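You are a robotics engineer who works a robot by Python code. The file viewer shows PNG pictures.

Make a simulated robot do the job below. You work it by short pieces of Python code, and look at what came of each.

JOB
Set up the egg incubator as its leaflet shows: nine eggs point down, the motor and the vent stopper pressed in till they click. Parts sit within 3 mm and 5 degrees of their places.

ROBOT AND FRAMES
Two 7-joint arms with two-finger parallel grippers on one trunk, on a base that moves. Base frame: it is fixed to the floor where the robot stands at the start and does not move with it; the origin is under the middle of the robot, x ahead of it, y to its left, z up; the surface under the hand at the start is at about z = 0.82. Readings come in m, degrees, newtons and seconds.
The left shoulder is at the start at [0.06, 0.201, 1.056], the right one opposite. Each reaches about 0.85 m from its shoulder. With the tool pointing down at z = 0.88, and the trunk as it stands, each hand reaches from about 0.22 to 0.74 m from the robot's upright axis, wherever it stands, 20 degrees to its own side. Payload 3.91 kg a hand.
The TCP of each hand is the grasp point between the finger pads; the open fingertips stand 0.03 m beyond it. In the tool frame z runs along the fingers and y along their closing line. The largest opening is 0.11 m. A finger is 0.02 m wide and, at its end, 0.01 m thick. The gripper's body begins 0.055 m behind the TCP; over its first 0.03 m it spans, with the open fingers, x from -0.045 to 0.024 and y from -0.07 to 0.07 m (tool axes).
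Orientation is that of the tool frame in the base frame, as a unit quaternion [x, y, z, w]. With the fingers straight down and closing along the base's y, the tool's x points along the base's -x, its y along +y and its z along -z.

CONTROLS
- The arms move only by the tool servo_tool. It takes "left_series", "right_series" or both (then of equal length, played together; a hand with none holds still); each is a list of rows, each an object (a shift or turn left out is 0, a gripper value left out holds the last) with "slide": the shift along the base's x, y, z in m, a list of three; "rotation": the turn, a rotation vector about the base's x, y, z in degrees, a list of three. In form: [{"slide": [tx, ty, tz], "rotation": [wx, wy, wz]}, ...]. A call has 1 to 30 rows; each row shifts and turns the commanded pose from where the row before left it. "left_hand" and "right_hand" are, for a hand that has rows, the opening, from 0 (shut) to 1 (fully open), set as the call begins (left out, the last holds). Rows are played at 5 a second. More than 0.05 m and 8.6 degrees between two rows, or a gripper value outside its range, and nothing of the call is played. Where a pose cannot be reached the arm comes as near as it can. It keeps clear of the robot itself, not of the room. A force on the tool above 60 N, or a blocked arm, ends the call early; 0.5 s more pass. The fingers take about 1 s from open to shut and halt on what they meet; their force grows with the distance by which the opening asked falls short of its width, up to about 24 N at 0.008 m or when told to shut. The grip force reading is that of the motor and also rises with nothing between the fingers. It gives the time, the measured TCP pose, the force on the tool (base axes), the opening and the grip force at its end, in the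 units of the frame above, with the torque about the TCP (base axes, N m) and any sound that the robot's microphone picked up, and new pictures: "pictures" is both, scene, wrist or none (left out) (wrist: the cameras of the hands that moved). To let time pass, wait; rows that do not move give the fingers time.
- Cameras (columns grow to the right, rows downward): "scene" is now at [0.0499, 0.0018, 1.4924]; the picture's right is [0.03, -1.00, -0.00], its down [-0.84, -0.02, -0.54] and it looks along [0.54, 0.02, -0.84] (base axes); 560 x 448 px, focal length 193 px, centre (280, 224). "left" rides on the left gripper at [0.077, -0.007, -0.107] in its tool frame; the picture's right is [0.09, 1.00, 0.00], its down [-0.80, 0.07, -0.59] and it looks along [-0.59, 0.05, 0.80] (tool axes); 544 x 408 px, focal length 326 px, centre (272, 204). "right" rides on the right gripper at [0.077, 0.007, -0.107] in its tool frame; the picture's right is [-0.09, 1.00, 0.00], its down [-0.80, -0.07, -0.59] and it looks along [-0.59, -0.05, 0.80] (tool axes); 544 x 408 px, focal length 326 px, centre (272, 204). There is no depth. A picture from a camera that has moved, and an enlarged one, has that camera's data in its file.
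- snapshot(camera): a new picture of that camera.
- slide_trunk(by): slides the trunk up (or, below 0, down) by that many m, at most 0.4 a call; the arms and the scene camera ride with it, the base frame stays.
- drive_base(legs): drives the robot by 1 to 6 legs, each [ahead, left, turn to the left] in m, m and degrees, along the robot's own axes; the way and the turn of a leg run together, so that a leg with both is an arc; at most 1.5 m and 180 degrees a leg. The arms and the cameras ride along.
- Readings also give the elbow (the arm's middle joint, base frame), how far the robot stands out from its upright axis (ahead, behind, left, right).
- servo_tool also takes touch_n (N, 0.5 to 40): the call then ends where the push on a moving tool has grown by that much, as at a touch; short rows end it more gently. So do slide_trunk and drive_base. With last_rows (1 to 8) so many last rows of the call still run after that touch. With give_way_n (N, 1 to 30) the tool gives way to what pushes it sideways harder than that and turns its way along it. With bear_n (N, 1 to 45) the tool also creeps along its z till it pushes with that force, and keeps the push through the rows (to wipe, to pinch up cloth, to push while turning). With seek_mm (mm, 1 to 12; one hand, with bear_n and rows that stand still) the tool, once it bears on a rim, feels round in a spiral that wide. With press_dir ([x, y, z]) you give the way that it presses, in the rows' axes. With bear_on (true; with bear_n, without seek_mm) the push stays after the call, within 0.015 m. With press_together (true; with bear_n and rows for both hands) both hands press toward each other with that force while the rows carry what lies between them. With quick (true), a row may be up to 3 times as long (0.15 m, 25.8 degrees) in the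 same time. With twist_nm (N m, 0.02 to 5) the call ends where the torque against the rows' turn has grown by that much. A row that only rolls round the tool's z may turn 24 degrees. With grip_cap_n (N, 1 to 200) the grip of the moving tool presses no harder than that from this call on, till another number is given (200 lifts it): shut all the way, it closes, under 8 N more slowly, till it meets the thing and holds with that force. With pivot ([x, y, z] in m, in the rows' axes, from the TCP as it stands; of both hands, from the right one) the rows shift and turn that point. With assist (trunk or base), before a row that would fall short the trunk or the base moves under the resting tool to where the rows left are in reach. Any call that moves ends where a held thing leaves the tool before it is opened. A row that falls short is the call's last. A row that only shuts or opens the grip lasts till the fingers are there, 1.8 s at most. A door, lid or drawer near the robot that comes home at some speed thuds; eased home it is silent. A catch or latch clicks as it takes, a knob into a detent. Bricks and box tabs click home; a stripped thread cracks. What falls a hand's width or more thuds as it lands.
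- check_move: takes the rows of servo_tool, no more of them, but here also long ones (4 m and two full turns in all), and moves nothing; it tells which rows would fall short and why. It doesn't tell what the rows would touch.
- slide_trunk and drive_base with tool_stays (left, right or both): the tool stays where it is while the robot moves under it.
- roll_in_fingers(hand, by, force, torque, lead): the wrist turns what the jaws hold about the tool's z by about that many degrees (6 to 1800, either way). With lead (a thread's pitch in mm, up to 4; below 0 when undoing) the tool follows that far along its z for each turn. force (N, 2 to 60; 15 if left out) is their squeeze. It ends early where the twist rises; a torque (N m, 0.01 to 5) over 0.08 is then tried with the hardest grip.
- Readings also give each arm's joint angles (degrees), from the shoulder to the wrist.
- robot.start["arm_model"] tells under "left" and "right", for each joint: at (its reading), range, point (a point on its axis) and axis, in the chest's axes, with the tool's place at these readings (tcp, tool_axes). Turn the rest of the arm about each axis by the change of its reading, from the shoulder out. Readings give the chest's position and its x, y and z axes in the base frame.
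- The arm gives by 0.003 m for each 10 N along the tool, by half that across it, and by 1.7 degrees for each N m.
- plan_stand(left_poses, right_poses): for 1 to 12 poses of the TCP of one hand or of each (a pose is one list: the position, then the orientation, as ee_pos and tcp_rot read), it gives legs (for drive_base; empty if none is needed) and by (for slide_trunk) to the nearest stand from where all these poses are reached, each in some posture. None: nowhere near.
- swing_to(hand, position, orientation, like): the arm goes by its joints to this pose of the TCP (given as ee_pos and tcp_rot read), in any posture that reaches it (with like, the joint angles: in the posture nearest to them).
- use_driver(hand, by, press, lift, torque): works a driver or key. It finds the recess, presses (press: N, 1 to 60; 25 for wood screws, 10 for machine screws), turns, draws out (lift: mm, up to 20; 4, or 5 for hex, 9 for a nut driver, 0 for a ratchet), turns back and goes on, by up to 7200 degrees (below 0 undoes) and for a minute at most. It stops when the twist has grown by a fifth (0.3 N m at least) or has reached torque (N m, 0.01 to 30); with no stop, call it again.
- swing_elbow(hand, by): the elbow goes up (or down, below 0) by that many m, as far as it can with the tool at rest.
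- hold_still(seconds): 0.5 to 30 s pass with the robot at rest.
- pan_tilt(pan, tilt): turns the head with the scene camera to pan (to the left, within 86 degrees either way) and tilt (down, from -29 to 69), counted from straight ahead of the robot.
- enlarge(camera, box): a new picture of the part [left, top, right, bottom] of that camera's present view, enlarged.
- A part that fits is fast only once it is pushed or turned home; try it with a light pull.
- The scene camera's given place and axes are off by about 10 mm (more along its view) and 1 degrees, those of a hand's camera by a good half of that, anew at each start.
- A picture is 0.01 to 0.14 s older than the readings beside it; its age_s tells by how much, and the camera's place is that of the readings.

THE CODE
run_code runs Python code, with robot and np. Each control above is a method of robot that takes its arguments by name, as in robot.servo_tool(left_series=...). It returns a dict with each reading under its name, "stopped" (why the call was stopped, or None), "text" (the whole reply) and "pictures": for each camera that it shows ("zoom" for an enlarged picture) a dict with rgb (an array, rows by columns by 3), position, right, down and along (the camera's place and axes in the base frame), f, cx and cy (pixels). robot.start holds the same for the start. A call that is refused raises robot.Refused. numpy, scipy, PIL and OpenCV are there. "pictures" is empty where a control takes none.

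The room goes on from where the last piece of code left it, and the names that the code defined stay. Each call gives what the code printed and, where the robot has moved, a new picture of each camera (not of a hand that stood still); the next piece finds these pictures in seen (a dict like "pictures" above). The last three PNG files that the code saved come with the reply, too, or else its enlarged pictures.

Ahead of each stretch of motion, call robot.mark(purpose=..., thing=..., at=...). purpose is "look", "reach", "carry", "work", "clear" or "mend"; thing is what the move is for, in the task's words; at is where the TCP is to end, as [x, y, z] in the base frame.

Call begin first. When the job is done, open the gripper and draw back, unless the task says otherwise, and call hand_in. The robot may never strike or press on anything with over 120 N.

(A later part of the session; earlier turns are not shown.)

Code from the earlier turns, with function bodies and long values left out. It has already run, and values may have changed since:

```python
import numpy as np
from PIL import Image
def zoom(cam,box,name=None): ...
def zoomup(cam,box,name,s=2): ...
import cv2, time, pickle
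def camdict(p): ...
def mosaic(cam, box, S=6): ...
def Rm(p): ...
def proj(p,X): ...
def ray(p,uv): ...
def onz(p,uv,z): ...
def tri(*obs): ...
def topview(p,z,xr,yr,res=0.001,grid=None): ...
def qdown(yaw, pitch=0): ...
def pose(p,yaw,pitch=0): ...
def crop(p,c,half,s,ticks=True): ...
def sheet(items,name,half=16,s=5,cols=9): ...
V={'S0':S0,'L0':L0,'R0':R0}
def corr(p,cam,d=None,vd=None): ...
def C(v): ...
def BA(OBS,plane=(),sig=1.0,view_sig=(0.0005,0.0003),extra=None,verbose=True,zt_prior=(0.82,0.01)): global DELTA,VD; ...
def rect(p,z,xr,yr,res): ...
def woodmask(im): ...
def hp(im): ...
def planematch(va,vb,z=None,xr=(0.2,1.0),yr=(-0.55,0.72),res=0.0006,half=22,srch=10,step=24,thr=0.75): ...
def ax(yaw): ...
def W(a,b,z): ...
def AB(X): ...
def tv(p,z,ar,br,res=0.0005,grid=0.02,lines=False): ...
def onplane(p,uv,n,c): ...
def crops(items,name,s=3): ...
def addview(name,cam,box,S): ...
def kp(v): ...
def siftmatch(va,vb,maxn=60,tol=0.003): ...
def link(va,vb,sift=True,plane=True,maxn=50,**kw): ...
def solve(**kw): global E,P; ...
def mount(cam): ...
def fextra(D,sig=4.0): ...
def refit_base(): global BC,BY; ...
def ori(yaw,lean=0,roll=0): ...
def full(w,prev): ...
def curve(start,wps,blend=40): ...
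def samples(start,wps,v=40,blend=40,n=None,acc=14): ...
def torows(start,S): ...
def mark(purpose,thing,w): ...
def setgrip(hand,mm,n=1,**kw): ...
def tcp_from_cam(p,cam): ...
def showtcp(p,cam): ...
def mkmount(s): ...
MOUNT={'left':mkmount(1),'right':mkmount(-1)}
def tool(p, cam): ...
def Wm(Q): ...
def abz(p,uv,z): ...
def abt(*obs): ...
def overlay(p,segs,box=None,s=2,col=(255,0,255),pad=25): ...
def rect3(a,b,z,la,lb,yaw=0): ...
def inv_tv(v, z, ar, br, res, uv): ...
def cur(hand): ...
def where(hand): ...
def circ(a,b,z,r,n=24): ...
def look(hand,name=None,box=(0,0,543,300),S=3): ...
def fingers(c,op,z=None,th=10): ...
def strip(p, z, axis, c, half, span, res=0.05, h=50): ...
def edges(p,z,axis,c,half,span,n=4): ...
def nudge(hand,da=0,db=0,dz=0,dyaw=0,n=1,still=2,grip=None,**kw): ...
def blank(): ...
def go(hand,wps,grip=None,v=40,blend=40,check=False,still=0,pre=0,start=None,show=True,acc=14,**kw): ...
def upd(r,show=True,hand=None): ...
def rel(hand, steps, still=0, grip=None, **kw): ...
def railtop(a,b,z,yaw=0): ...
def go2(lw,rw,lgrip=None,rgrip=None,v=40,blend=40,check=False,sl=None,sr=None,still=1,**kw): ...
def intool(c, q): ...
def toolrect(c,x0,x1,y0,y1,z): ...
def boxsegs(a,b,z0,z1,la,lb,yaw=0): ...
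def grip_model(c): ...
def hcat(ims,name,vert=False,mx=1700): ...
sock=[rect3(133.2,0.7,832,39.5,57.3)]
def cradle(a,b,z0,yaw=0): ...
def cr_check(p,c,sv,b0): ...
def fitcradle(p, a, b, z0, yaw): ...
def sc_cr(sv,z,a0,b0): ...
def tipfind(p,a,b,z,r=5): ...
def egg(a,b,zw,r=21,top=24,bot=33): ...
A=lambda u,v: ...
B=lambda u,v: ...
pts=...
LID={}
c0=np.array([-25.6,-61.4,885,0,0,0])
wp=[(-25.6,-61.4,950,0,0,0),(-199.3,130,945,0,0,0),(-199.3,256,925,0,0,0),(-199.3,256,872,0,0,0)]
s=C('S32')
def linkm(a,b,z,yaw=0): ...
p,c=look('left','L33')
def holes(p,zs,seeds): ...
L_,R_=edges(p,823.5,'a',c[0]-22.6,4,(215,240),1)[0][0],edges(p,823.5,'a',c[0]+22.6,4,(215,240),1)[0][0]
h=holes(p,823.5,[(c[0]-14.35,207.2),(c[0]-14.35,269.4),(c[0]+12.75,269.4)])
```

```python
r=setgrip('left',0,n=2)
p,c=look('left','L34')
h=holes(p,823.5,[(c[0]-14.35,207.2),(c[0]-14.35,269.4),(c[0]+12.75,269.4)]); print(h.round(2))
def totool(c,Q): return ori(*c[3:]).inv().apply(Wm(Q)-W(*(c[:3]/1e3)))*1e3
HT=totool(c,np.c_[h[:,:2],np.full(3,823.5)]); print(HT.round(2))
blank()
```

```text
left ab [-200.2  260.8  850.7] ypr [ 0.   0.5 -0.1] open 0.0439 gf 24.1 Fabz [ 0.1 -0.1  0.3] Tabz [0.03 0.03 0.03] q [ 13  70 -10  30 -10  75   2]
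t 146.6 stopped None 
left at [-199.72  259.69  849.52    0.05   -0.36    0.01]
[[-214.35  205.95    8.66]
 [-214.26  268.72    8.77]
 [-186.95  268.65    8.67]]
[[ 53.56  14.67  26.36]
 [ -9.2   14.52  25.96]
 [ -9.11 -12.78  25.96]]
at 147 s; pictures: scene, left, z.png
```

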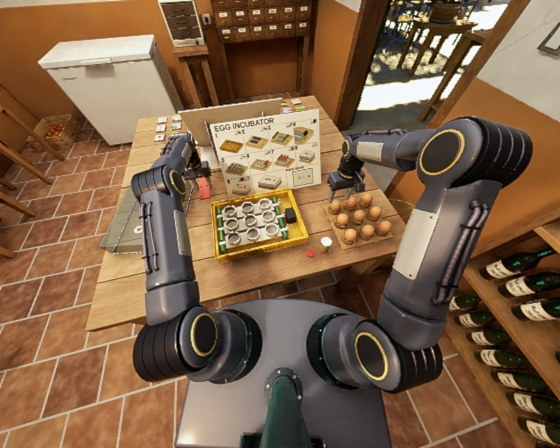

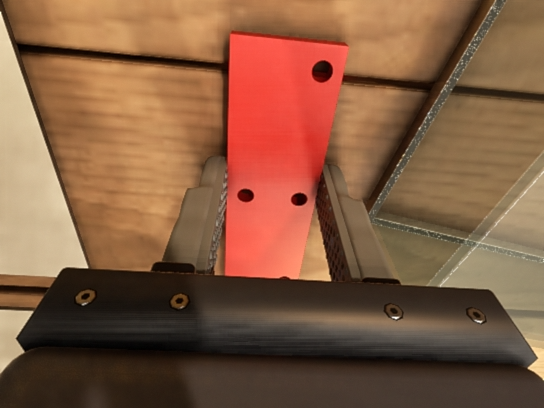

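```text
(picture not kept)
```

```python
c0=np.array([-200,260,849.7,0.03,-0.3,0])
mark('carry','link',(119.7,-8.8,893.5))
wp=[(-200,252,932,0,0,0),(-185,50,940,0,0,0),(119.7,-8.8,940,0,-0.2,0),(119.7,-8.8,915,0,-0.2,0)]
r=go('left',wp,start=c0,v=38,blend=[28,60,12],acc=8,still=1)
p,c=look('left','L35'); addview('S35','scene',[250,170,330,250],6)
lm=[intool(c,[(-9.1+x,y,25.6) for x,y in[(-72.5,-22.65),(72.5,-22.65),(72.5,22.65),(-72.5,22.65),(-72.5,-22.65)]])]+[intool(c,[(x+4.15*np.cos(t),y+4.15*np.sin(t),25.6) for t in np.linspace(0,6.283,13)]) for x,y in[(53.2,14.55),(-9.1,14.45),(-9.1,-12.7)]]
pins=[circ(a,b,879,1.5,8) for a,b in[(105.1,-61.2),(105.1,0.2),(104.6,62.3),(132.4,0.2)]]
env=railtop(89.4,0.6,858)+[rect3(133,0.6,862,32,50)]+cradle(-25.8,-61.6,845.5)[:6]
hcat([overlay(p,lm+pins+env,box=(400,0,1400,850),s=1),overlay(C('S35'),lm+pins+env[:5],s=3,box=(130,80,400,370))],'a.png')
```

```text
left ab [-197.6  209.2  934.3] ypr [-0.1 -0.1 -0.1] open 0.0 gf 6.1 Fabz [ 0.1  0.4 -0.1] Tabz [-0.01  0.03 -0.02] q [  7  51 -11  54 -11  71   5]
t 148.3 stopped stopped in row 7 (left hand): the held thing left the tool; the commanded pose is now the measured one 
left at [-197.58  207.62  934.51    0.05    0.09   -0.1 ]
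at 148 s; pictures: scene, left, a.png
```

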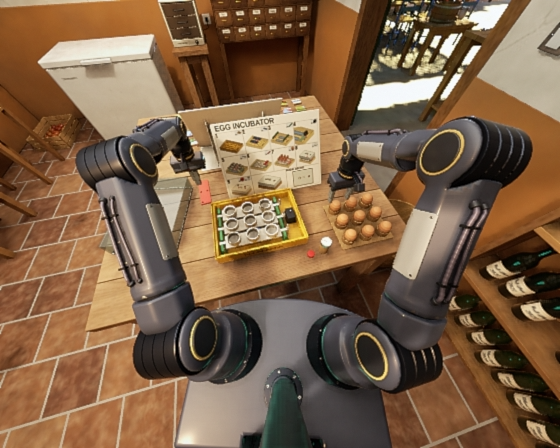

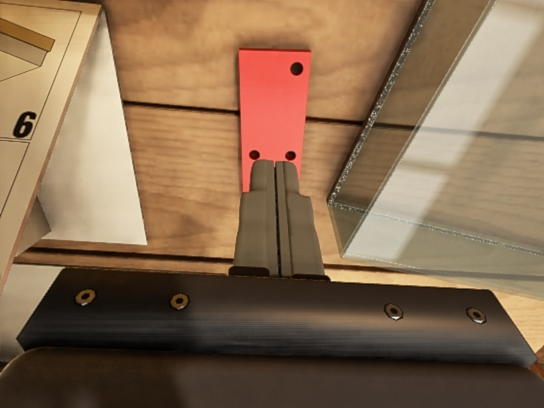

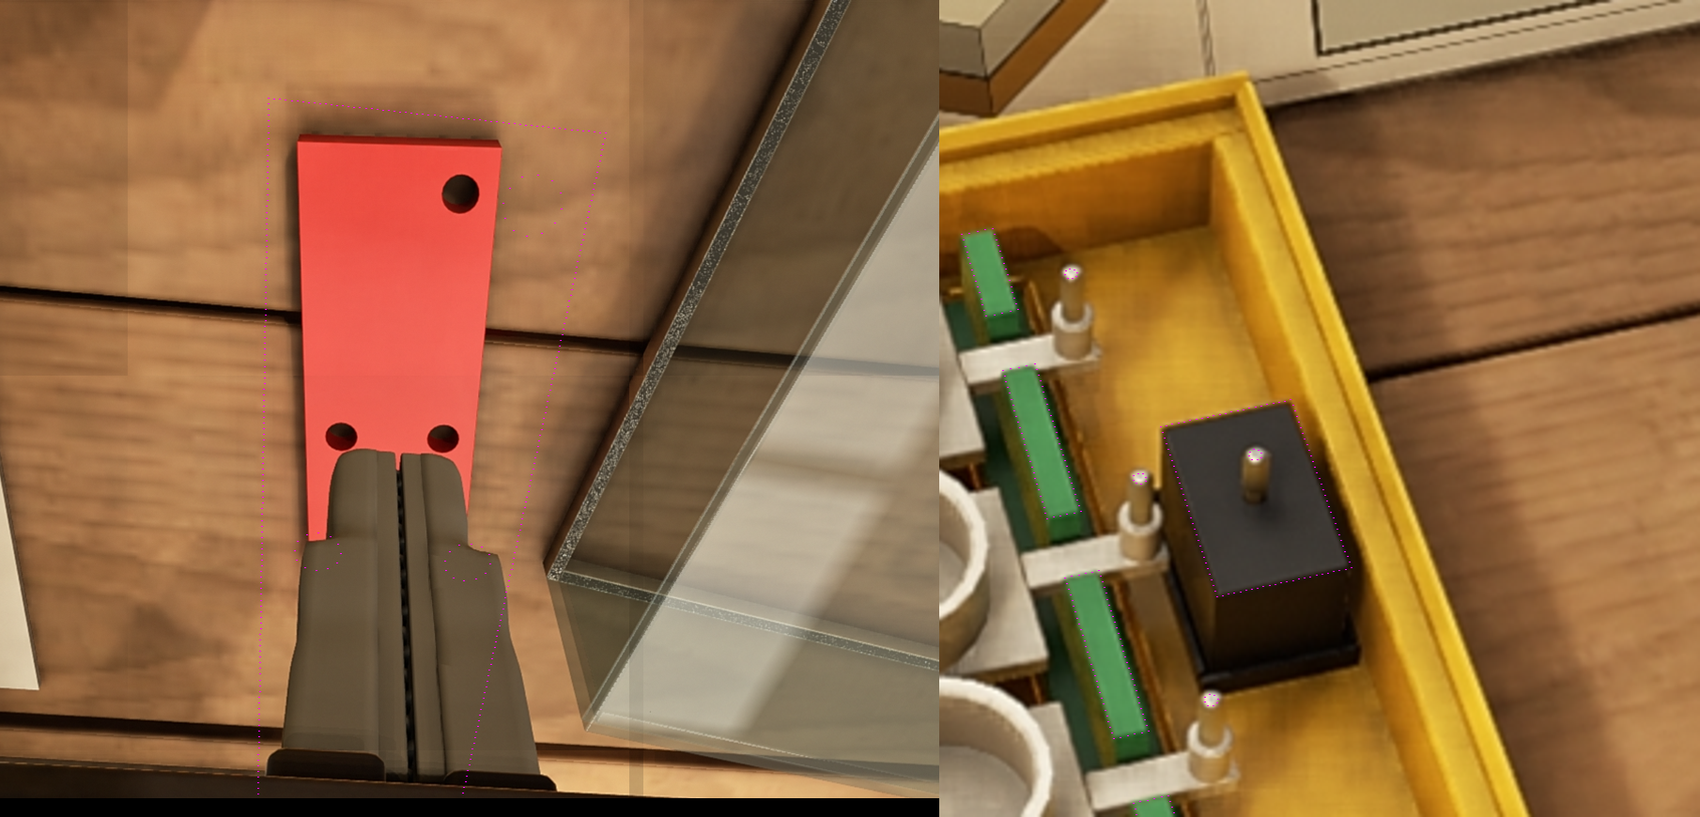

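```python
k=1740/1700*1.0
sc=(1000+810)/1700
seeds=[abz(p,(400+u*sc,v*sc),823.5)[:2] for u,v in[(460,193),(443,438),(341,436)]]
h=holes(p,823.5,seeds); print(h.round(2),np.linalg.norm(h[0,:2]-h[1,:2]))
d=h[1,:2]-h[0,:2]; LY=np.degrees(np.arctan2(-d[0],d[1])); LC=h[1,:2]+(h[2,:2]-h[1,:2])*14.35/27.1; print(LY,LC)
addview('S35','scene',[130,150,250,230],6)
hcat([overlay(p,linkm(LC[0],LC[1],823.5,LY),s=0.8),overlay(C('S35'),linkm(LC[0],LC[1],823.5,LY)+[np.array([LID['topFR'],LID['topBR']])],s=1.5)],'a.png')
```

```text
[[-211.07  174.56    8.69]
 [-215.31  237.29    8.71]
 [-189.95  240.9    13.93]] 62.88120102092236
3.8584821618854948 [-201.8812  239.2057]
at 148 s; pictures: a.png
```

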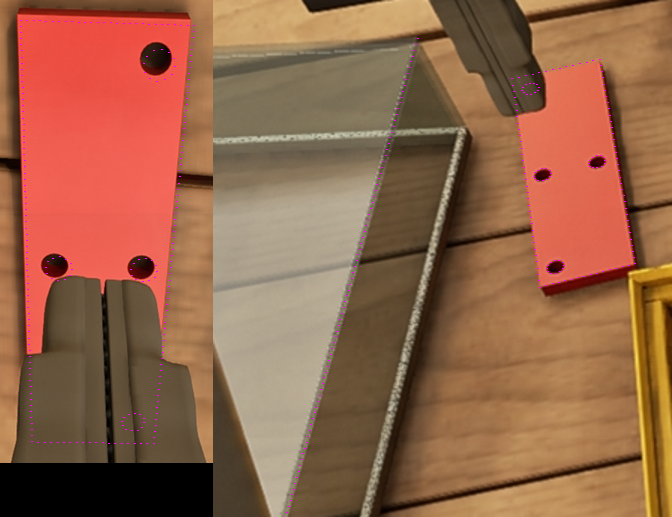

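```python
mark('mend','link',(-201,238,849))
r=go('left',[(-200.5,238,900,3.9,0,0),(-200.5,238,862,3.9,0,0)],start=c,grip=58,v=24,acc=9,blend=20,still=1)
p,c=look('left','L36')
h=holes(p,823.5,[(-211,174.6),(-215.3,237.3),(-188.3,239.1)]); print(h.round(2),np.linalg.norm(h[0,:2]-h[1,:2]))
d=h[1,:2]-h[0,:2]; LY=np.degrees(np.arctan2(-d[0],d[1])); LC=h[1,:2]+(h[2,:2]-h[1,:2])*14.35/27.1; print(LY,LC)
S=np.array([[LC[0],LC[1],z,LY,0,0] for z in(858,854,851,849.5,848,847)])
r=upd(robot.servo_tool(left_series=torows(c,S),touch_n=3),True,'left')
p,c=look('left','L37')
h=holes(p,823.5,h[:,:2]); print(h.round(2),np.linalg.norm(h[0,:2]-h[1,:2])); print(totool(c,np.c_[h[:,:2],np.full(3,823.5)]).round(2))
addview('S37','scene',[170,160,230,210],6)
hcat([Image.fromarray(p['rgb']).crop((500,350,1200,750)),overlay(C('S37'),fingers(c,58)+linkm(LC[0],LC[1],823.5,LY),s=3)],'a.png')
```

```text
left ab [-201.9  238.8  862.6] ypr [ 3.5 -0.1 -0.2] open 0.0578 gf 0.0 Fabz [-0.8 -0.5  0.2] Tabz [-0.02  0.06  0.01] q [ 11  63 -11  43 -10  69   7]
t 150.1 stopped None 
left at [-201.61  239.49  862.04    3.53    0.2    -0.18]
[[-210.81  176.3     8.65]
 [-214.95  238.92    8.7 ]
 [-187.68  240.71    8.68]] 62.75451090916873
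3.7902590526525057 [-200.5121  239.8655]
left ab [-198.8  240.7  850.7] ypr [ 3.9 -0.1  0.1] open 0.0581 gf 0.4 Fabz [ 0.4 -0.3  0.5] Tabz [-0.03  0.   -0.01] q [ 11  64 -12  43 -10  68   8]
t 151.8 stopped stopped in row 6 (left hand): the force on the tool changed by as much as was asked; the commanded pose now lies on the row's line, as far along as the tool got 
left at [-199.24  238.14  849.84    4.05    0.16    0.23]
[[-210.82  174.12    8.7 ]
 [-215.02  236.84    8.74]
 [-187.7   238.66    8.69]] 62.8636102855582
[[ 63.12  15.97  26.23]
 [  0.25  15.72  26.4 ]
 [  0.37 -11.66  26.29]]
at 152 s; pictures: scene, left, a.png
```

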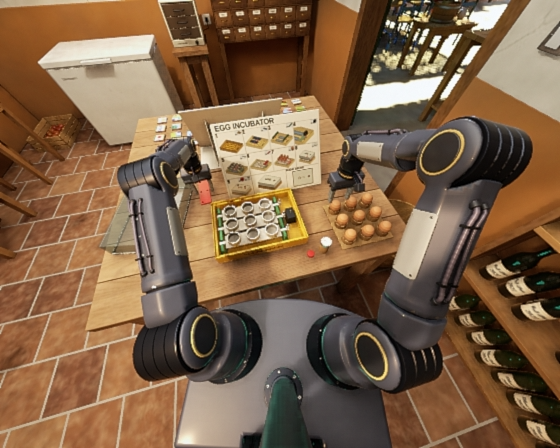

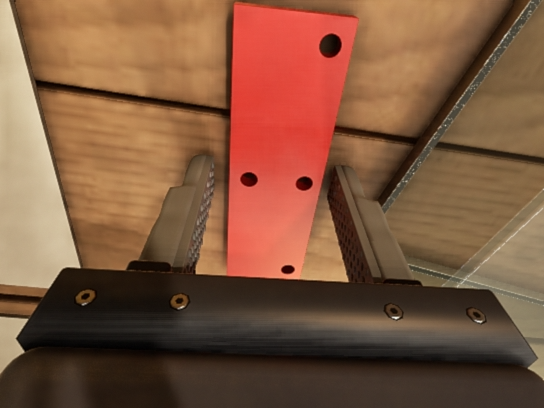

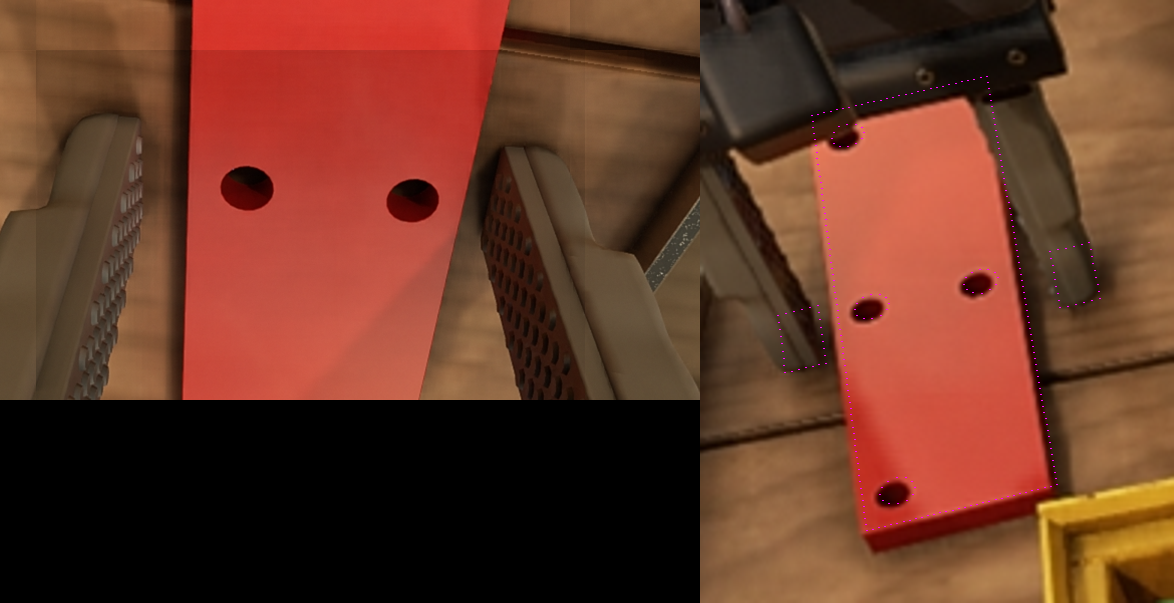

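```python
r=rel('left',[(0,0,-0.6)],still=1,grip=50)
r=setgrip('left',0,n=2)
pA,cA=look('left',box=(170,0,380,290))
r=rel('left',[(0,0,2),(0,0,4),(0,0,5),(0,0,3)],still=4)
pB,cB=look('left',box=(170,0,380,290))
hcat([Image.fromarray(pA['rgb']),Image.fromarray(pB['rgb'])],'a.png',mx=1000)
def holes_tool(p,c,seeds,zt=26.0):
    # holes of the held link, in tool axes
    q=dict(p); m=corr(MOUNT['left'],'left'); out=[]
    for k in('position','right','down','along'): q[k]=m[k]
    for x0,y0 in seeds:
        g=np.arange(-7,7.01,0.1); Q=np.array([[x0+x,y0+y,zt] for y in g for x in g])/1e3; u=proj(q,Q).astype(np.float32)-0.5
        im=cv2.remap(p['rgb'],u[:,0].reshape(141,141),u[:,1].reshape(141,141),cv2.INTER_LINEAR).astype(float)
        ref=np.median(im[:,np.r_[0:15,126:141]].reshape(-1,3),0); mk=(np.linalg.norm(im-ref,axis=2)>60).astype(np.uint8)
        n,lab,st,cen=cv2.connectedComponentsWithStats(cv2.morphologyEx(mk,cv2.MORPH_CLOSE,np.ones((5,5),np.uint8)))
        i=1+np.argmax(st[1:,4]); cn=cv2.findContours((lab==i).astype(np.uint8),cv2.RETR_EXTERNAL,cv2.CHAIN_APPROX_NONE)[0][0]
        (x,y),rr=cv2.minEnclosingCircle(cn); out.append([x0-7+x/10,y0-7+y/10,rr/5])
    return np.array(out).round(2)
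sd=[(62.8,14.4),(0.2,14.4),(0.2,-12.7),(-62.3,14.4)]
print(holes_tool(pA,cA,sd),holes_tool(pB,cB,sd))
```

```text
left ab [-198.4  240.9  850.5] ypr [3.9 0.  0.1] open 0.0499 gf 0.4 Fabz [ 1.7 -0.8  1.5] Tabz [-0.04 -0.12 -0.02] q [ 11  64 -11  42 -10  68   7]
t 152.5 stopped None 
left ab [-200.3  241.6  849.8] ypr [3.9 0.  0.1] open 0.0442 gf 24.0 Fabz [ 0.5 -0.5  2.6] Tabz [-0.15 -0.03 -0.02] q [ 11  65 -11  42 -10  68   7]
t 153.5 stopped None 
left at [-199.99  239.    849.53    4.03   -0.05   -0.01]
left ab [-198.8  239.9  863.4] ypr [3.9 0.1 0.1] open 0.0442 gf 23.8 Fabz [ 0.3  0.1 -0.6] Tabz [-0.02  0.04 -0.01] q [ 11  63 -11  42 -10  70   7]
t 155.2 stopped None 
left at [-198.53  239.3   862.18    4.11   -0.16   -0.03]
[[ 63.38  14.48   8.66]
 [  0.55  14.6    8.83]
 [  0.61 -12.77   8.67]
 [-62.15  14.57   8.77]] [[ 63.39  14.47   8.67]
 [  0.2   17.99  15.57]
 [  0.62 -12.78   8.64]
 [-62.18  14.56   8.81]]
at 155 s; pictures: scene, left, a.png
```

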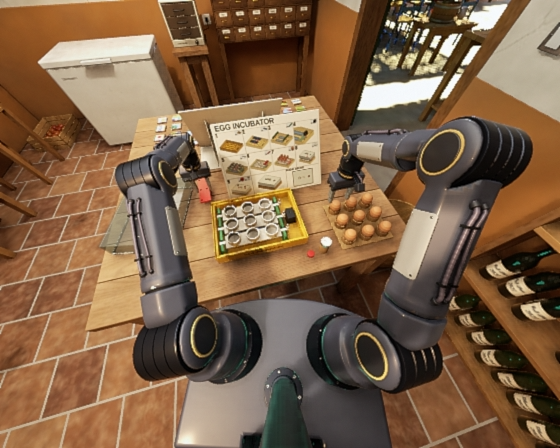

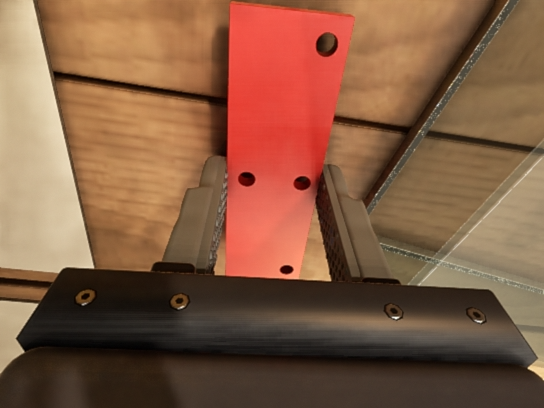

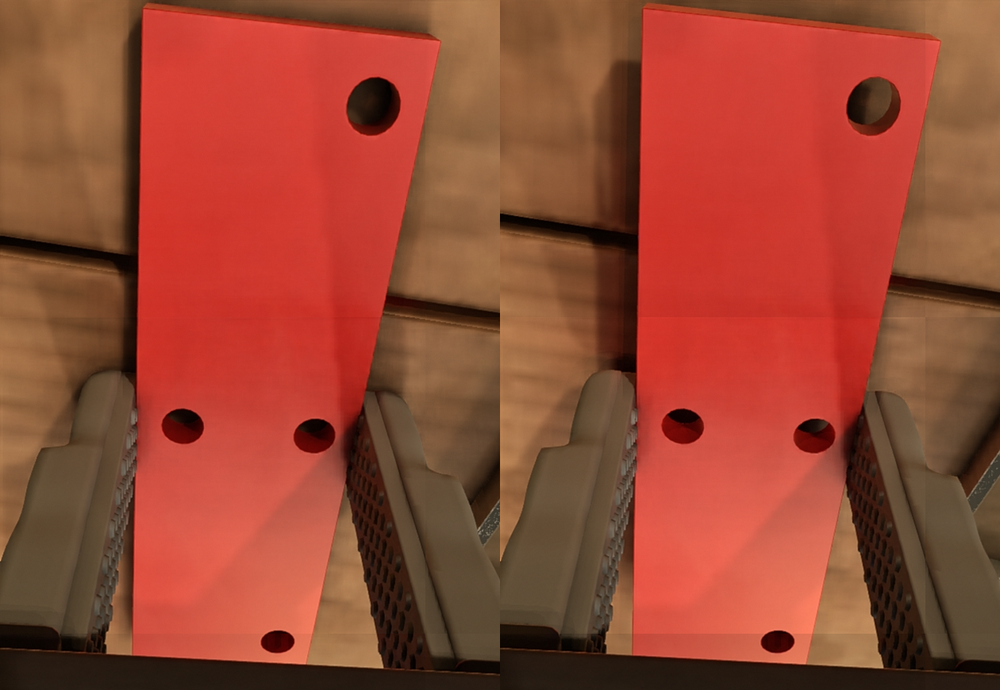

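```python
c0=np.array([-199,239.5,862.8,4.0,0,0])
mark('carry','link',(119.5,1.5,893))
wp=[(-199,236,924,3,0,0),(-185,50,926,0,0,0),(119.5,1.5,926,0,0,0),(119.5,1.5,914.5,0,0,0)]
r=go('left',wp,start=c0,v=30,blend=[16,60,6],acc=6,still=1)
p,c=look('left','L38'); addview('S38','scene',[250,170,330,250],6)
print(holes_tool(p,c,sd,24.7))
lm=[intool(c,[(1.3+x,y,24.7) for x,y in[(-72.5,-22.65),(72.5,-22.65),(72.5,22.65),(-72.5,22.65),(-72.5,-22.65)]])]+[intool(c,[(x+4.15*np.cos(t),y+4.15*np.sin(t),24.7) for t in np.linspace(0,6.283,13)]) for x,y in[(63.5,14.3),(1.3,14.35),(1.3,-12.7),(-60.9,14.3)]]
hcat([overlay(p,lm+pins+env,box=(400,0,1400,850),s=1),overlay(C('S38'),lm+pins+env[:5],s=3,box=(130,80,400,370))],'a.png')
```

```text
left ab [120.3   2.1 914.6] ypr [-0.1 -0.  -0.1] open 0.0442 gf 24.5 Fabz [-0.2 -0.1 -1.4] Tabz [-0.01 -0.02  0.01] q [-32  52 -10  83 -13  55  49]
t 160.5 stopped None 
left at [120.42   1.32 915.32  -0.12   0.09  -0.02]
[[ 63.54  14.22   8.6 ]
 [  1.44  14.36   8.64]
 [  1.43 -12.74   8.54]
 [-60.63  14.38   8.59]]
at 160 s; pictures: scene, left, a.png
```

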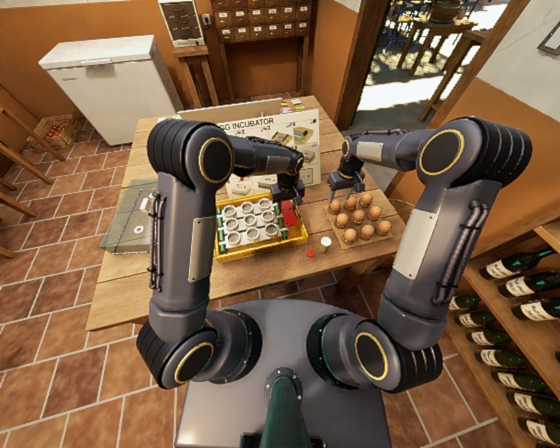

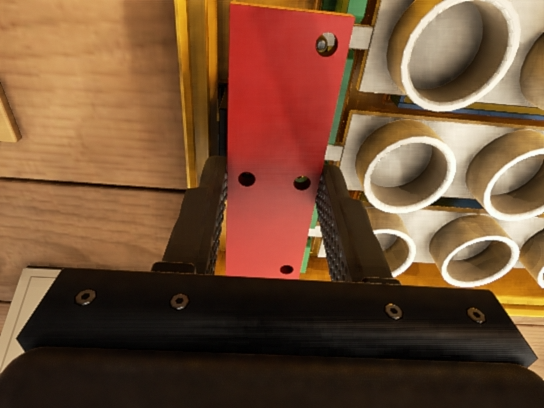

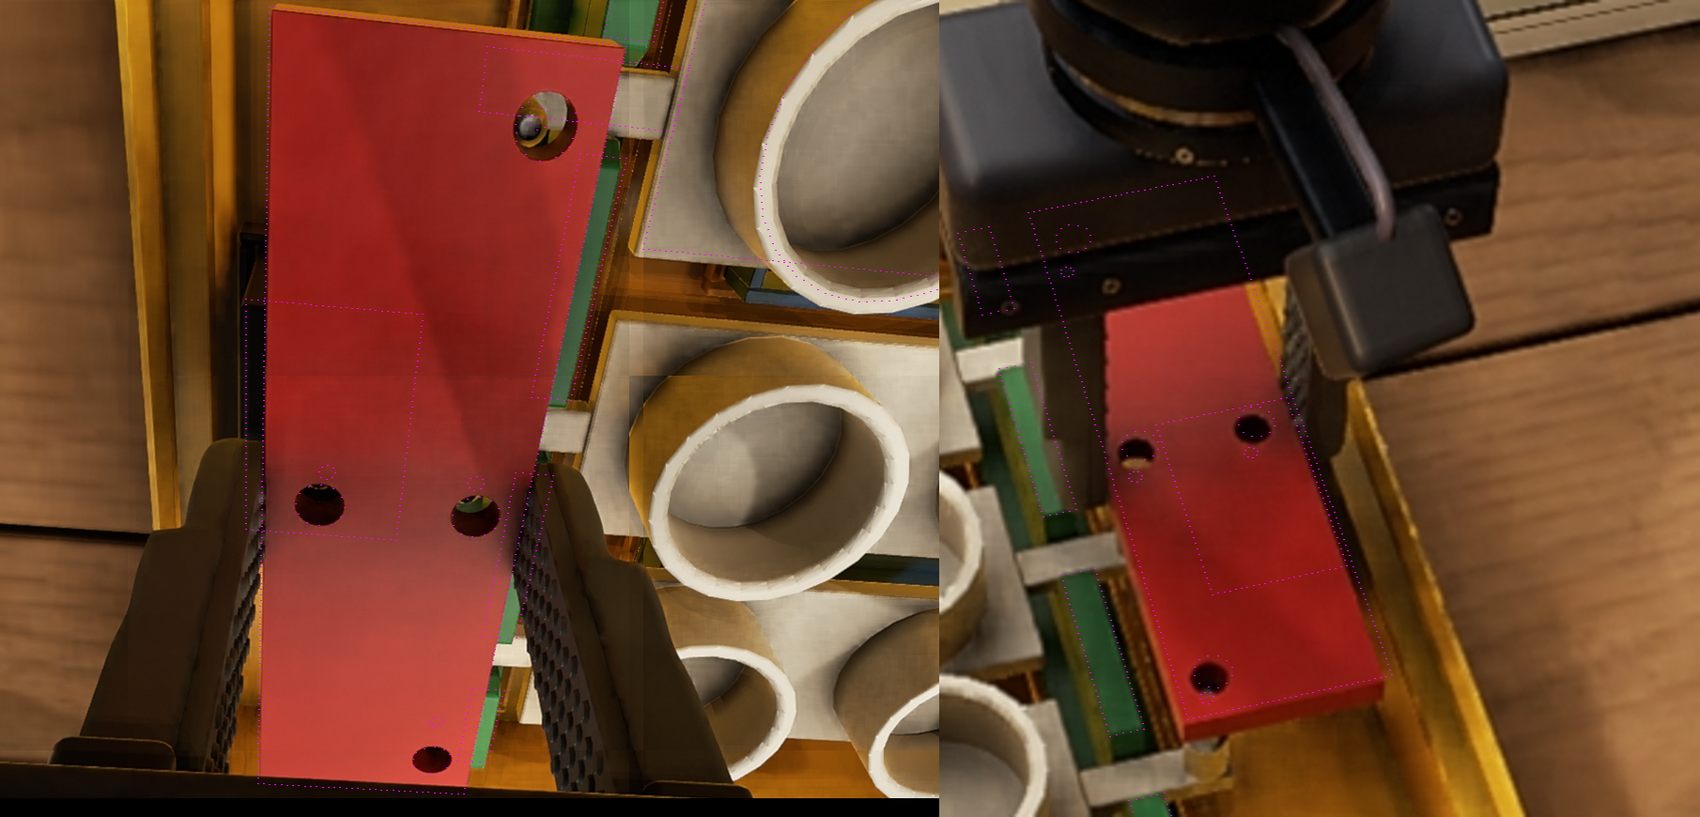

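```python
z=corr(zoom('left',[282,10,372,78]),'left')
hole=intool(c,[(63.5,14.25,24.7),(1.43,14.35,24.7),(1.43,-12.74,24.7),(-60.6,14.38,24.7)]); print(hole.round(1))
print('rail R edge',edges(p,858,'a',85.4,4,(-45,-15),2),'tooth end',edges(p,858,'b',-53,4,(86,90),2),'cradle plate end',edges(p,851.5,'a',76.7,4,(-55,-42),2),edges(p,851.5,'a',76.7,4,(-22,-12),2))
print('axles',edges(p,851.5,'b',-61.6,9,(79,84),4),edges(p,851.5,'b',0.4,9,(79,84),4))
im=overlay(z,[circ(hole[0,0],hole[0,1],879,1.5,12),circ(hole[0,0],hole[0,1],879,4.2,24)],box=(120,60,400,340),s=3); im.save('a.png')
s=C('S38'); print('scene holes',holes(s,hole[0,2]-0.5,hole[:3,:2]).round(1))
```

```text
[[106.  -62.1 890.5]
 [106.1  -0.  890.6]
 [133.2  -0.1 890.6]
 [106.2  62.  890.7]]
rail R edge [(81.7, -105), (86.1, 60)] tooth end [(-56.3, -120), (-51.1, 53)] cradle plate end [(77.8, -139), (79.6, -170)] [(78.1, -102), (79.8, -216)]
axles [(-65.6, 182), (-64.8, 85), (-64.3, 69), (-55.1, -228)] [(-5.2, 83), (-2.7, 93), (-2.0, 64), (7.0, -209)]
scene holes [[105.  -63.2   8.3]
 [104.6  -1.3   8.6]
 [132.1  -1.4   8.2]]
at 160 s; pictures: a.png
```

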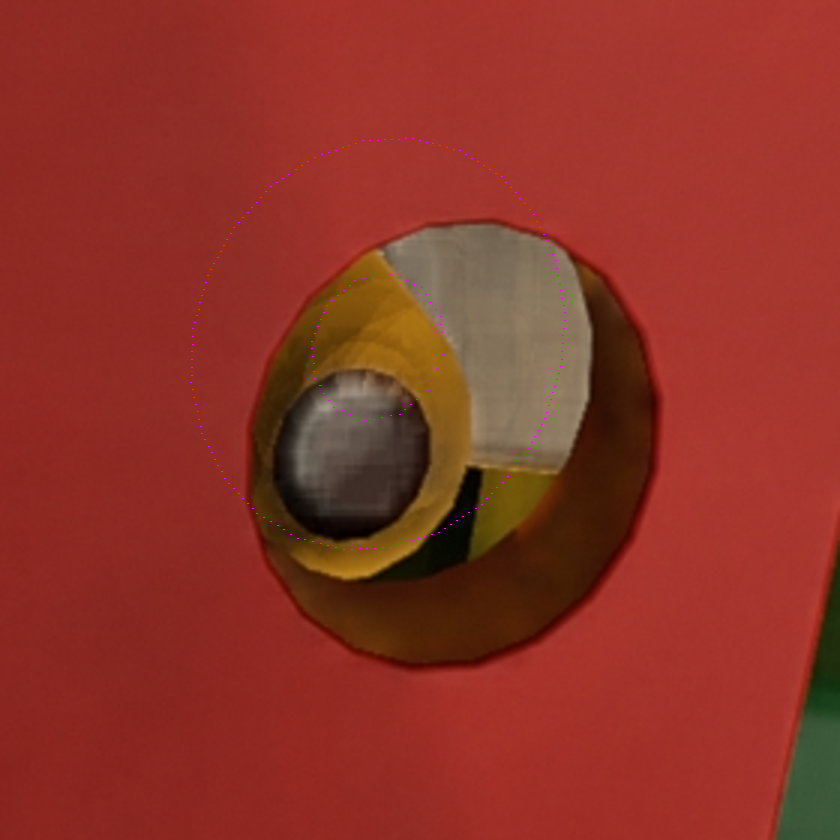

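```python
r=rel('left',[(0.2,2.2,-2)],still=1)
z=corr(zoom('left',[282,10,372,78]),'left'); c=tool(z,'left'); print(c.round(2))
hole=intool(c,[(63.5,14.25,24.7)])
overlay(z,[circ(hole[0,0],hole[0,1],879,1.5,12),circ(hole[0,0],hole[0,1],879,4.2,24)],box=(120,60,400,340),s=1.5).save('a.png')
```

```text
left ab [119.5   5.4 912.4] ypr [-0.1 -0.1 -0.1] open 0.0442 gf 23.6 Fabz [-0.2 -0.7 -0.5] Tabz [ 0.    0.02 -0.02] q [-32  52 -10  82 -13  55  49]
t 161.6 stopped None 
[120.9    5.17 913.09  -0.12   0.15  -0.06]
at 162 s; pictures: scene, a.png
```

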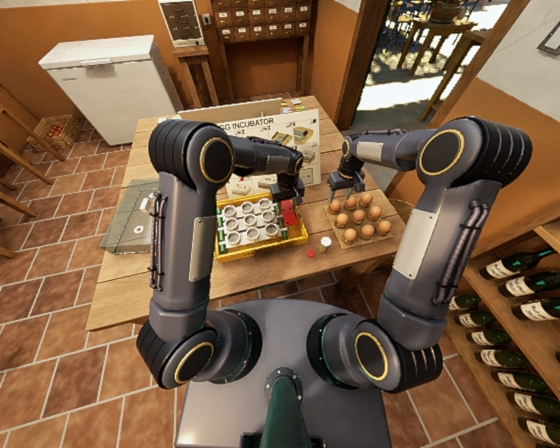

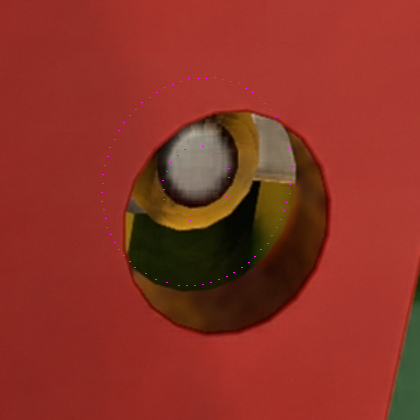

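```python
r=rel('left',[(0,-0.6,-2.5),(0,0,-2.5),(0,0,-3),(0,0,-4),(0,0,-4),(0,0,-2.5),(0,0,-1.5),(0,0,-1.5),(0,0,-1)],touch_n=3)
p,c=look('left','L39'); addview('S39','scene',[250,170,330,250],6)
hcat([Image.fromarray(p['rgb']).crop((500,0,1300,850)),Image.fromarray(V['S39']['rgb']).crop((130,80,400,370)).resize((810,870),Image.BICUBIC)],'a.png',mx=1300)
```

```text
left ab [120.5   4.  896.3] ypr [-0.1  0.1 -0. ] open 0.0442 gf 24.3 Fabz [-1.2 -1.9  0.4] Tabz [-0.06  0.06 -0.03] q [-31  54 -10  83 -13  53  49]
t 163.5 stopped stopped in row 7 (left hand): the force on the tool changed by as much as was asked; the commanded pose now lies on the row's line, as far along as the tool got {'heard': 'pop'}
left at [118.23   3.01 896.24  -0.09   0.03   0.02]
at 164 s; pictures: scene, left, a.png
```

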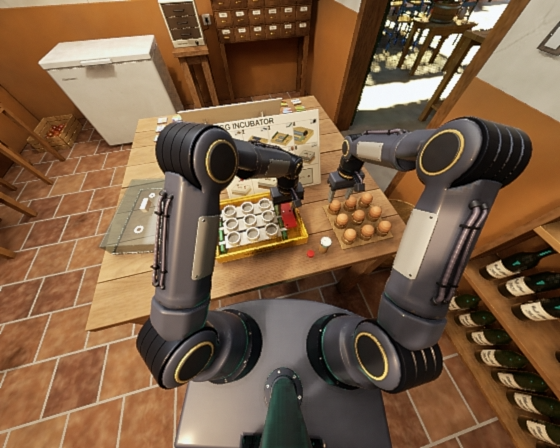

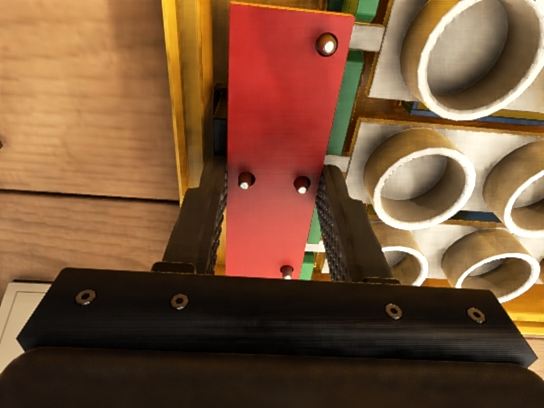

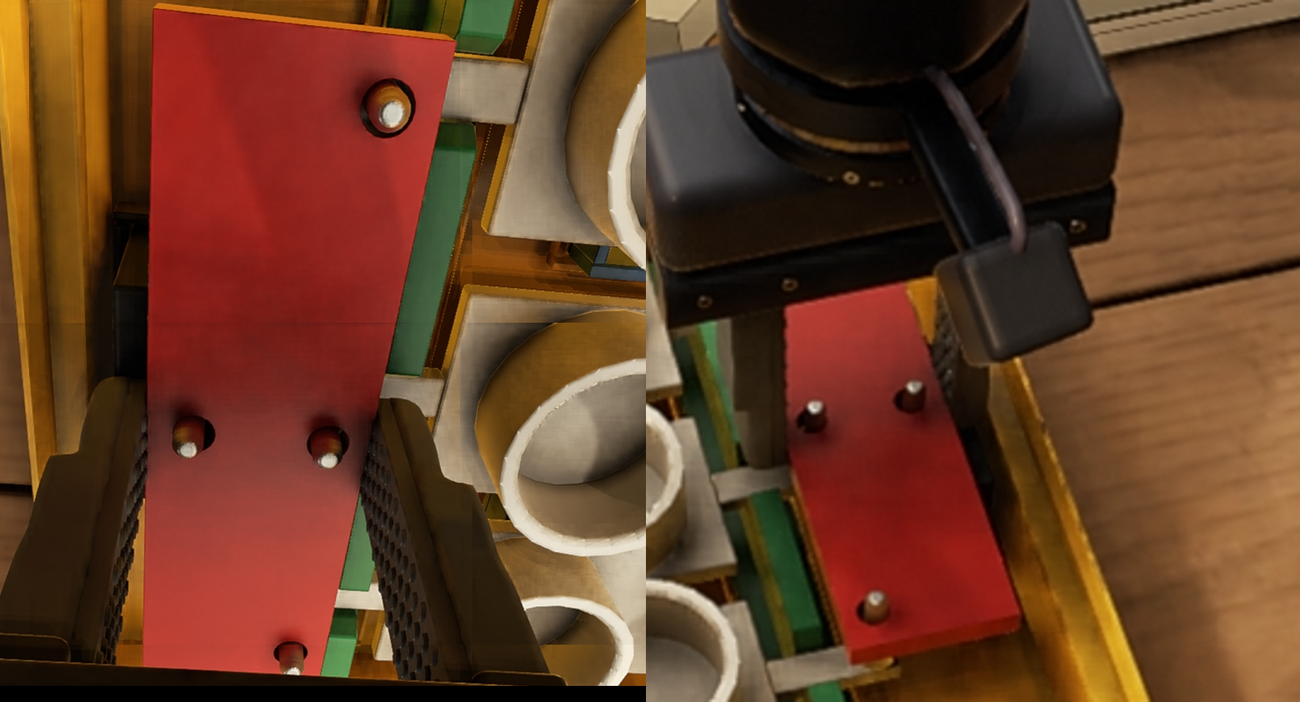

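```python
print(r['text'].split('\n')[-4:])
for v in('S32','S35','S39'):
    if v=='S35': continue
    s=C(v); print(v,[tipfind(s,105.5,b,880,3).tolist() for b in(0.2,-61.4)],tipfind(s,132.3,0.2,880,3), 'rail',edges(s,858,'a',89.4,7,(-95,-75),2),edges(s,858,'b',-96.9,3,(87,92),2))
def samebox(v,box,s=9):
    p=C(v); uv=proj(p,Wm(box)); x0,y0=uv.min(0).astype(int); x1,y1=uv.max(0).astype(int)
    return Image.fromarray(p['rgb']).crop((x0,y0,x1,y1)).resize(((x1-x0)*s,(y1-y0)*s),Image.BICUBIC)
bx=[(85,-85,840),(165,-85,840),(85,25,885),(165,25,885)]
hcat([samebox('S32',bx,5),samebox('S39',bx,5)],'a.png')
```

```text
['head pan, tilt: [1.7, 57.3]', 'heard: pop', 'stops so far: 1', "stopped in row 7 (left hand): the force on the tool changed by as much as was asked; the commanded pose now lies on the row's line, as far along as the tool got"]
S32 [[104.8, -0.4, 880.0], [104.9, -61.6, 880.0]] [131.9  -0.9 880. ] rail [(85.3, 58), (93.3, -97)] [(-96.2, 56)]
S39 [[104.7, 0.0, 880.0], [104.6, -61.7, 880.0]] [131.7   0.  880. ] rail [(93.3, -63), (95.5, 40)] [(-96.0, 41)]
at 164 s; pictures: a.png
```

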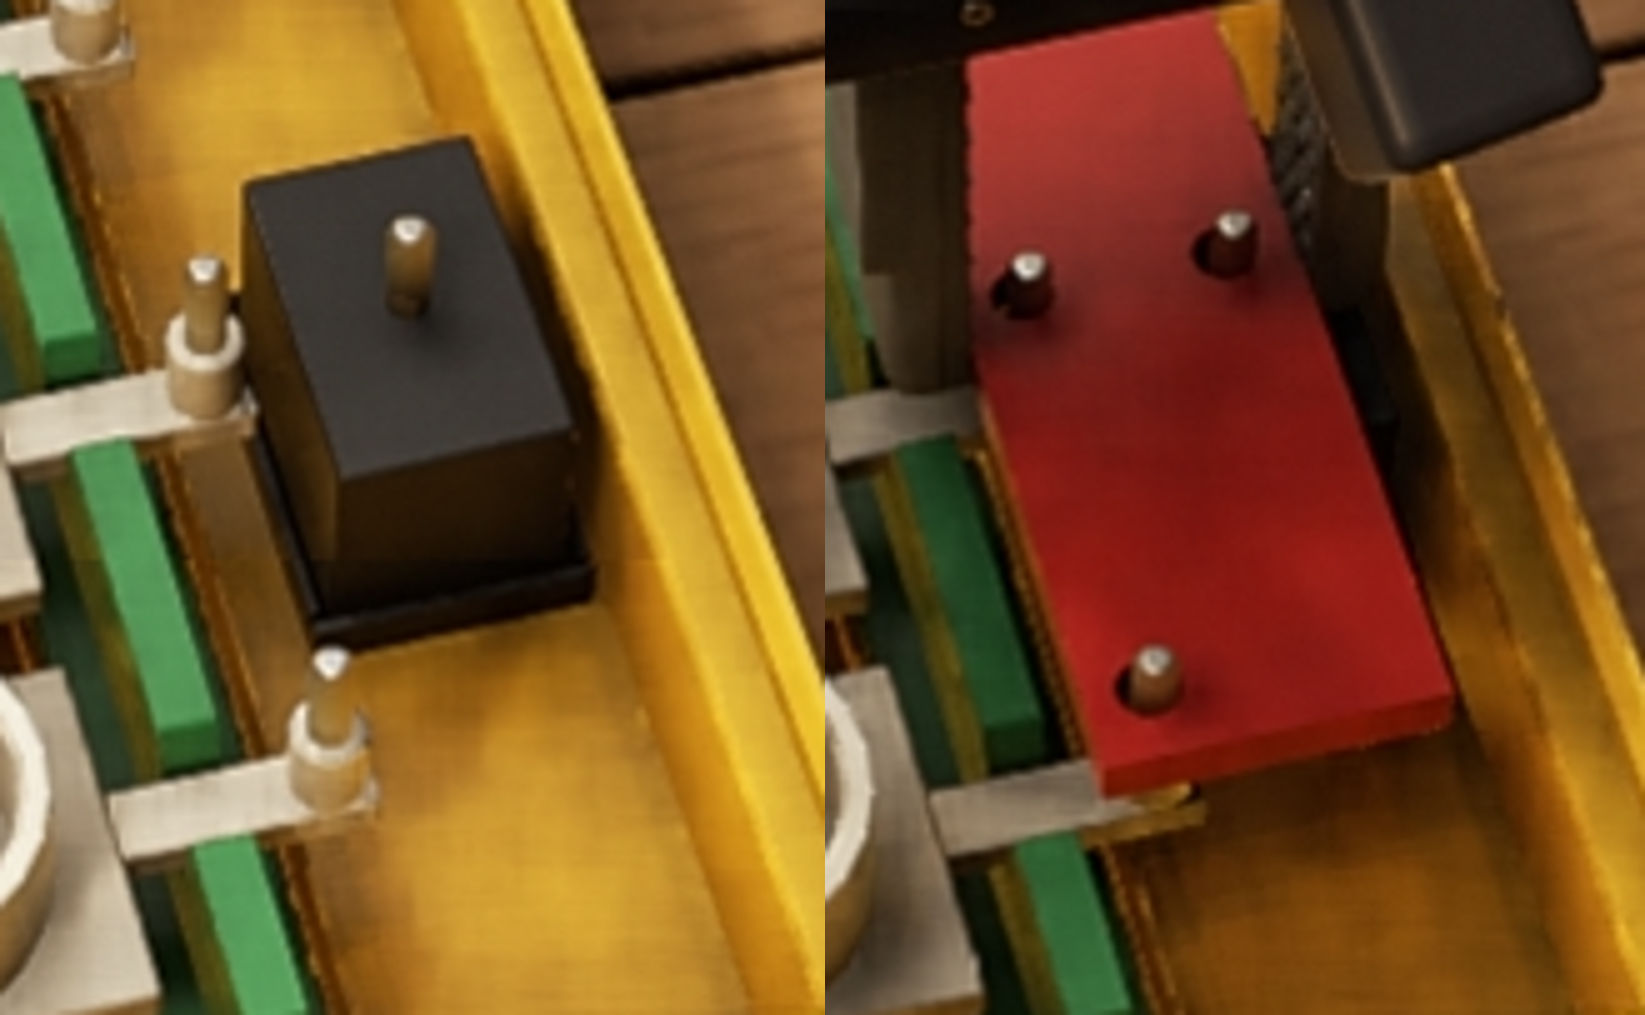

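```python
mark('mend','motor',(133,0.3,868))
r=rel('left',[(0.5,-0.3,2),(0,0,5),(0,0,7),(0,0,8)],still=0)
print(r.get('heard'))
sl=np.array([119.8,3,918,0,0,0]); sr=tool(C('R29'),'right'); print(sr)
lw=[(119.8,3,930,0,0,0),(-70,3,930,0,0,0)]; rw=[(322,-10,950,10,0,0),(133,0.3,945,90,0,0),(133,0.3,915,90,0,0)]
go2(lw,rw,sl=sl,sr=sr,check=True,v=36,blend=(6,[10,14]))
SL=samples(sl,lw,24,6,acc=6); SR=samples(sr,rw,36,[10,14]); print(len(SL),len(SR))
```

```text
left ab [120.4   4.3 918.8] ypr [-0.1 -0.1 -0.1] open 0.0442 gf 24.0 Fabz [-0.2 -0.7  0.4] Tabz [ 0.02  0.01 -0.01] q [-32  52 -10  82 -13  56  49]
t 164.8 stopped None 
None
[322.6447  -9.918  927.3958  -0.1124  -0.4825  -0.319 ]
17 every row is in reach
13 17
at 165 s; pictures: scene, left
```

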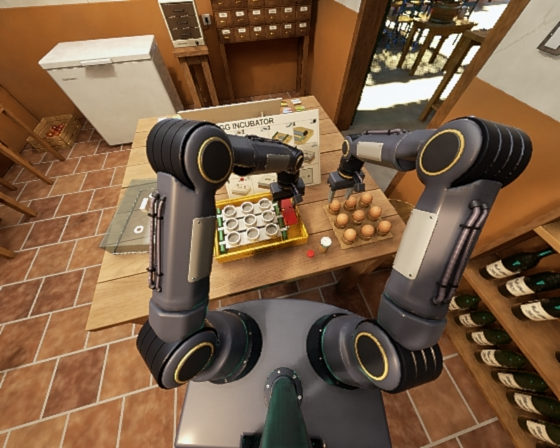

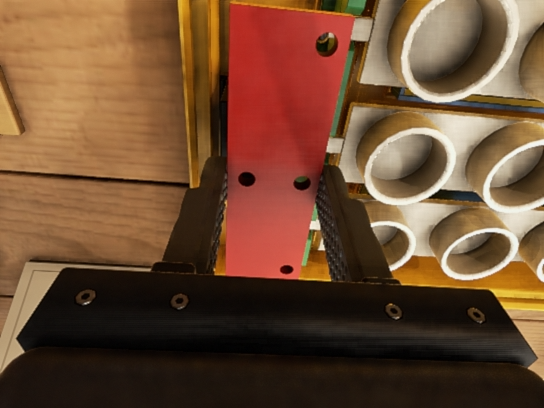

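```python
r=go2(lw,rw,sl=sl,sr=sr,v=36,blend=(6,[10,14]),rgrip=64)
p,c=look('right','R40'); addview('S40','scene',[250,170,330,250],6)
print('motor top a',edges(p,862,'a',149,4,(-20,20),1),edges(p,862,'a',117,4,(-20,-8),2),'b',edges(p,862,'b',25.3,4,(122,145),2),edges(p,862,'b',-24.7,4,(122,145),2))
print('rail',edges(p,858,'a',93.4,4,(-48,-15),2),'notch',edges(p,858,'b',9.2,3,(87,92),2),edges(p,858,'b',-8,3,(87,92),2))
overlay(p,[rect3(133,0.4,862,32,50)]+sock+pins+railtop(89.4,0.6,858),box=(400,150,1300,800),s=1).save('a.png')
```

```text
left ab [-70.2   5.1 930.7] ypr [-0.1 -0.1  0.4] open 0.0442 gf 23.6 Fabz [ 0.8 -0.2 -1. ] Tabz [-0.02  0.    0.  ] q [-18  32 -15 104 -17  48  33]
right ab [132.9   0.4 916.8] ypr [90.  -0.1  0.1] open 0.064 gf 0.1 Fabz [ 0.   0.2 -0.1] Tabz [ 0.04 -0.02  0.02] q [-17  51  11  84 -31  59 -62]
t 169.0 stopped None 
right at [131.64   0.54 917.38  89.9    0.06   0.  ]
motor top a [(145.7, -93)] [(114.5, -53), (114.8, 107)] b [(26.3, -62), (26.7, 330)] [(-24.3, -192), (-23.8, -148)]
rail [(90.2, -112), (90.7, -83)] notch [(6.4, 164), (6.7, -215)] [(-7.9, -43), (-6.4, 20)]
at 169 s; pictures: scene, right, left, a.png
```

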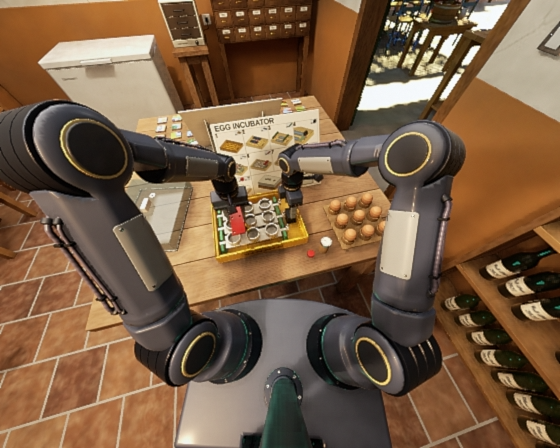

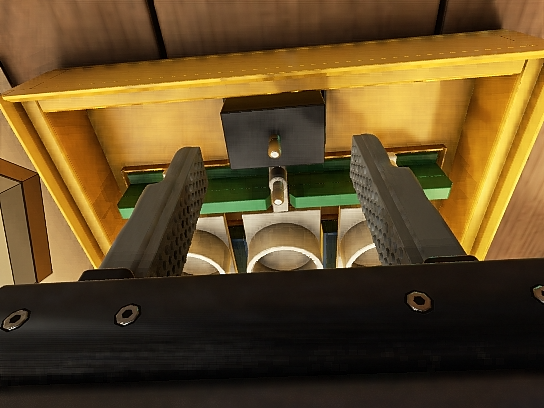

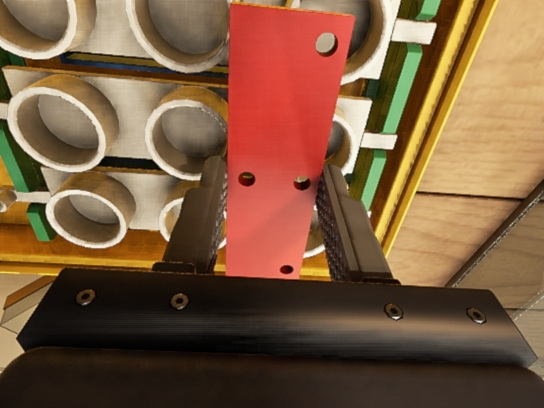

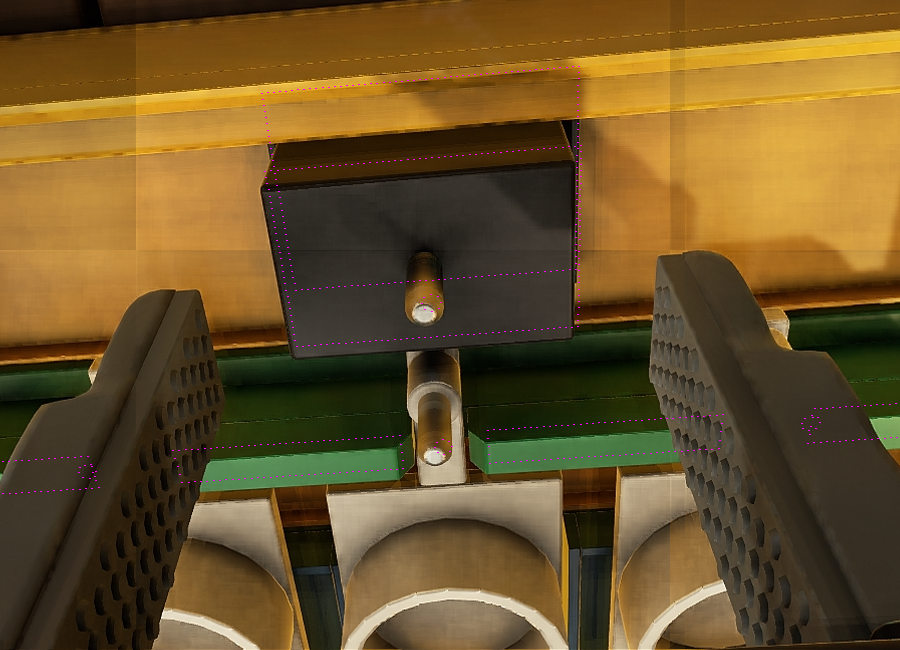

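```python
r=go('right',[(130.4,1.3,895,90,0,0),(130.4,1.3,869,90,0,0)],start=c,v=20,blend=8,still=1)
p,c=look('right','R41')
print('motor top a',edges(p,862,'a',147,5,(-20,20),1),'b',edges(p,862,'b',26,4,(122,142),2),edges(p,862,'b',-24,4,(122,142),2))
r=setgrip('right',0,n=3)
c=where('right'); blank()
```

```text
right ab [131.7   2.  867.2] ypr [90.  -0.   0.3] open 0.064 gf 0.0 Fabz [ 0.5  0.5 -0.2] Tabz [0.   0.02 0.02] q [-17  56   9  84 -33  53 -60]
t 170.0 stopped None 
right at [133.99   2.46 867.41  89.91   0.09   0.11]
motor top a [(149.2, -39)] b [(26.1, -53), (26.6, 195)] [(-23.6, -165), (-23.2, 74)]
right ab [131.6   0.  868.6] ypr [89.9  0.   0.2] open 0.0496 gf 24.2 Fabz [ 0.2 -2.7  1.7] Tabz [ 0.06 -0.03 -0.02] q [-17  56   9  84 -33  53 -60]
t 171.4 stopped None {'heard': 'snap'}
right at [131.2    0.5  868.52  89.91  -0.04   0.2 ]
at 171 s; pictures: scene, right, z.png
```

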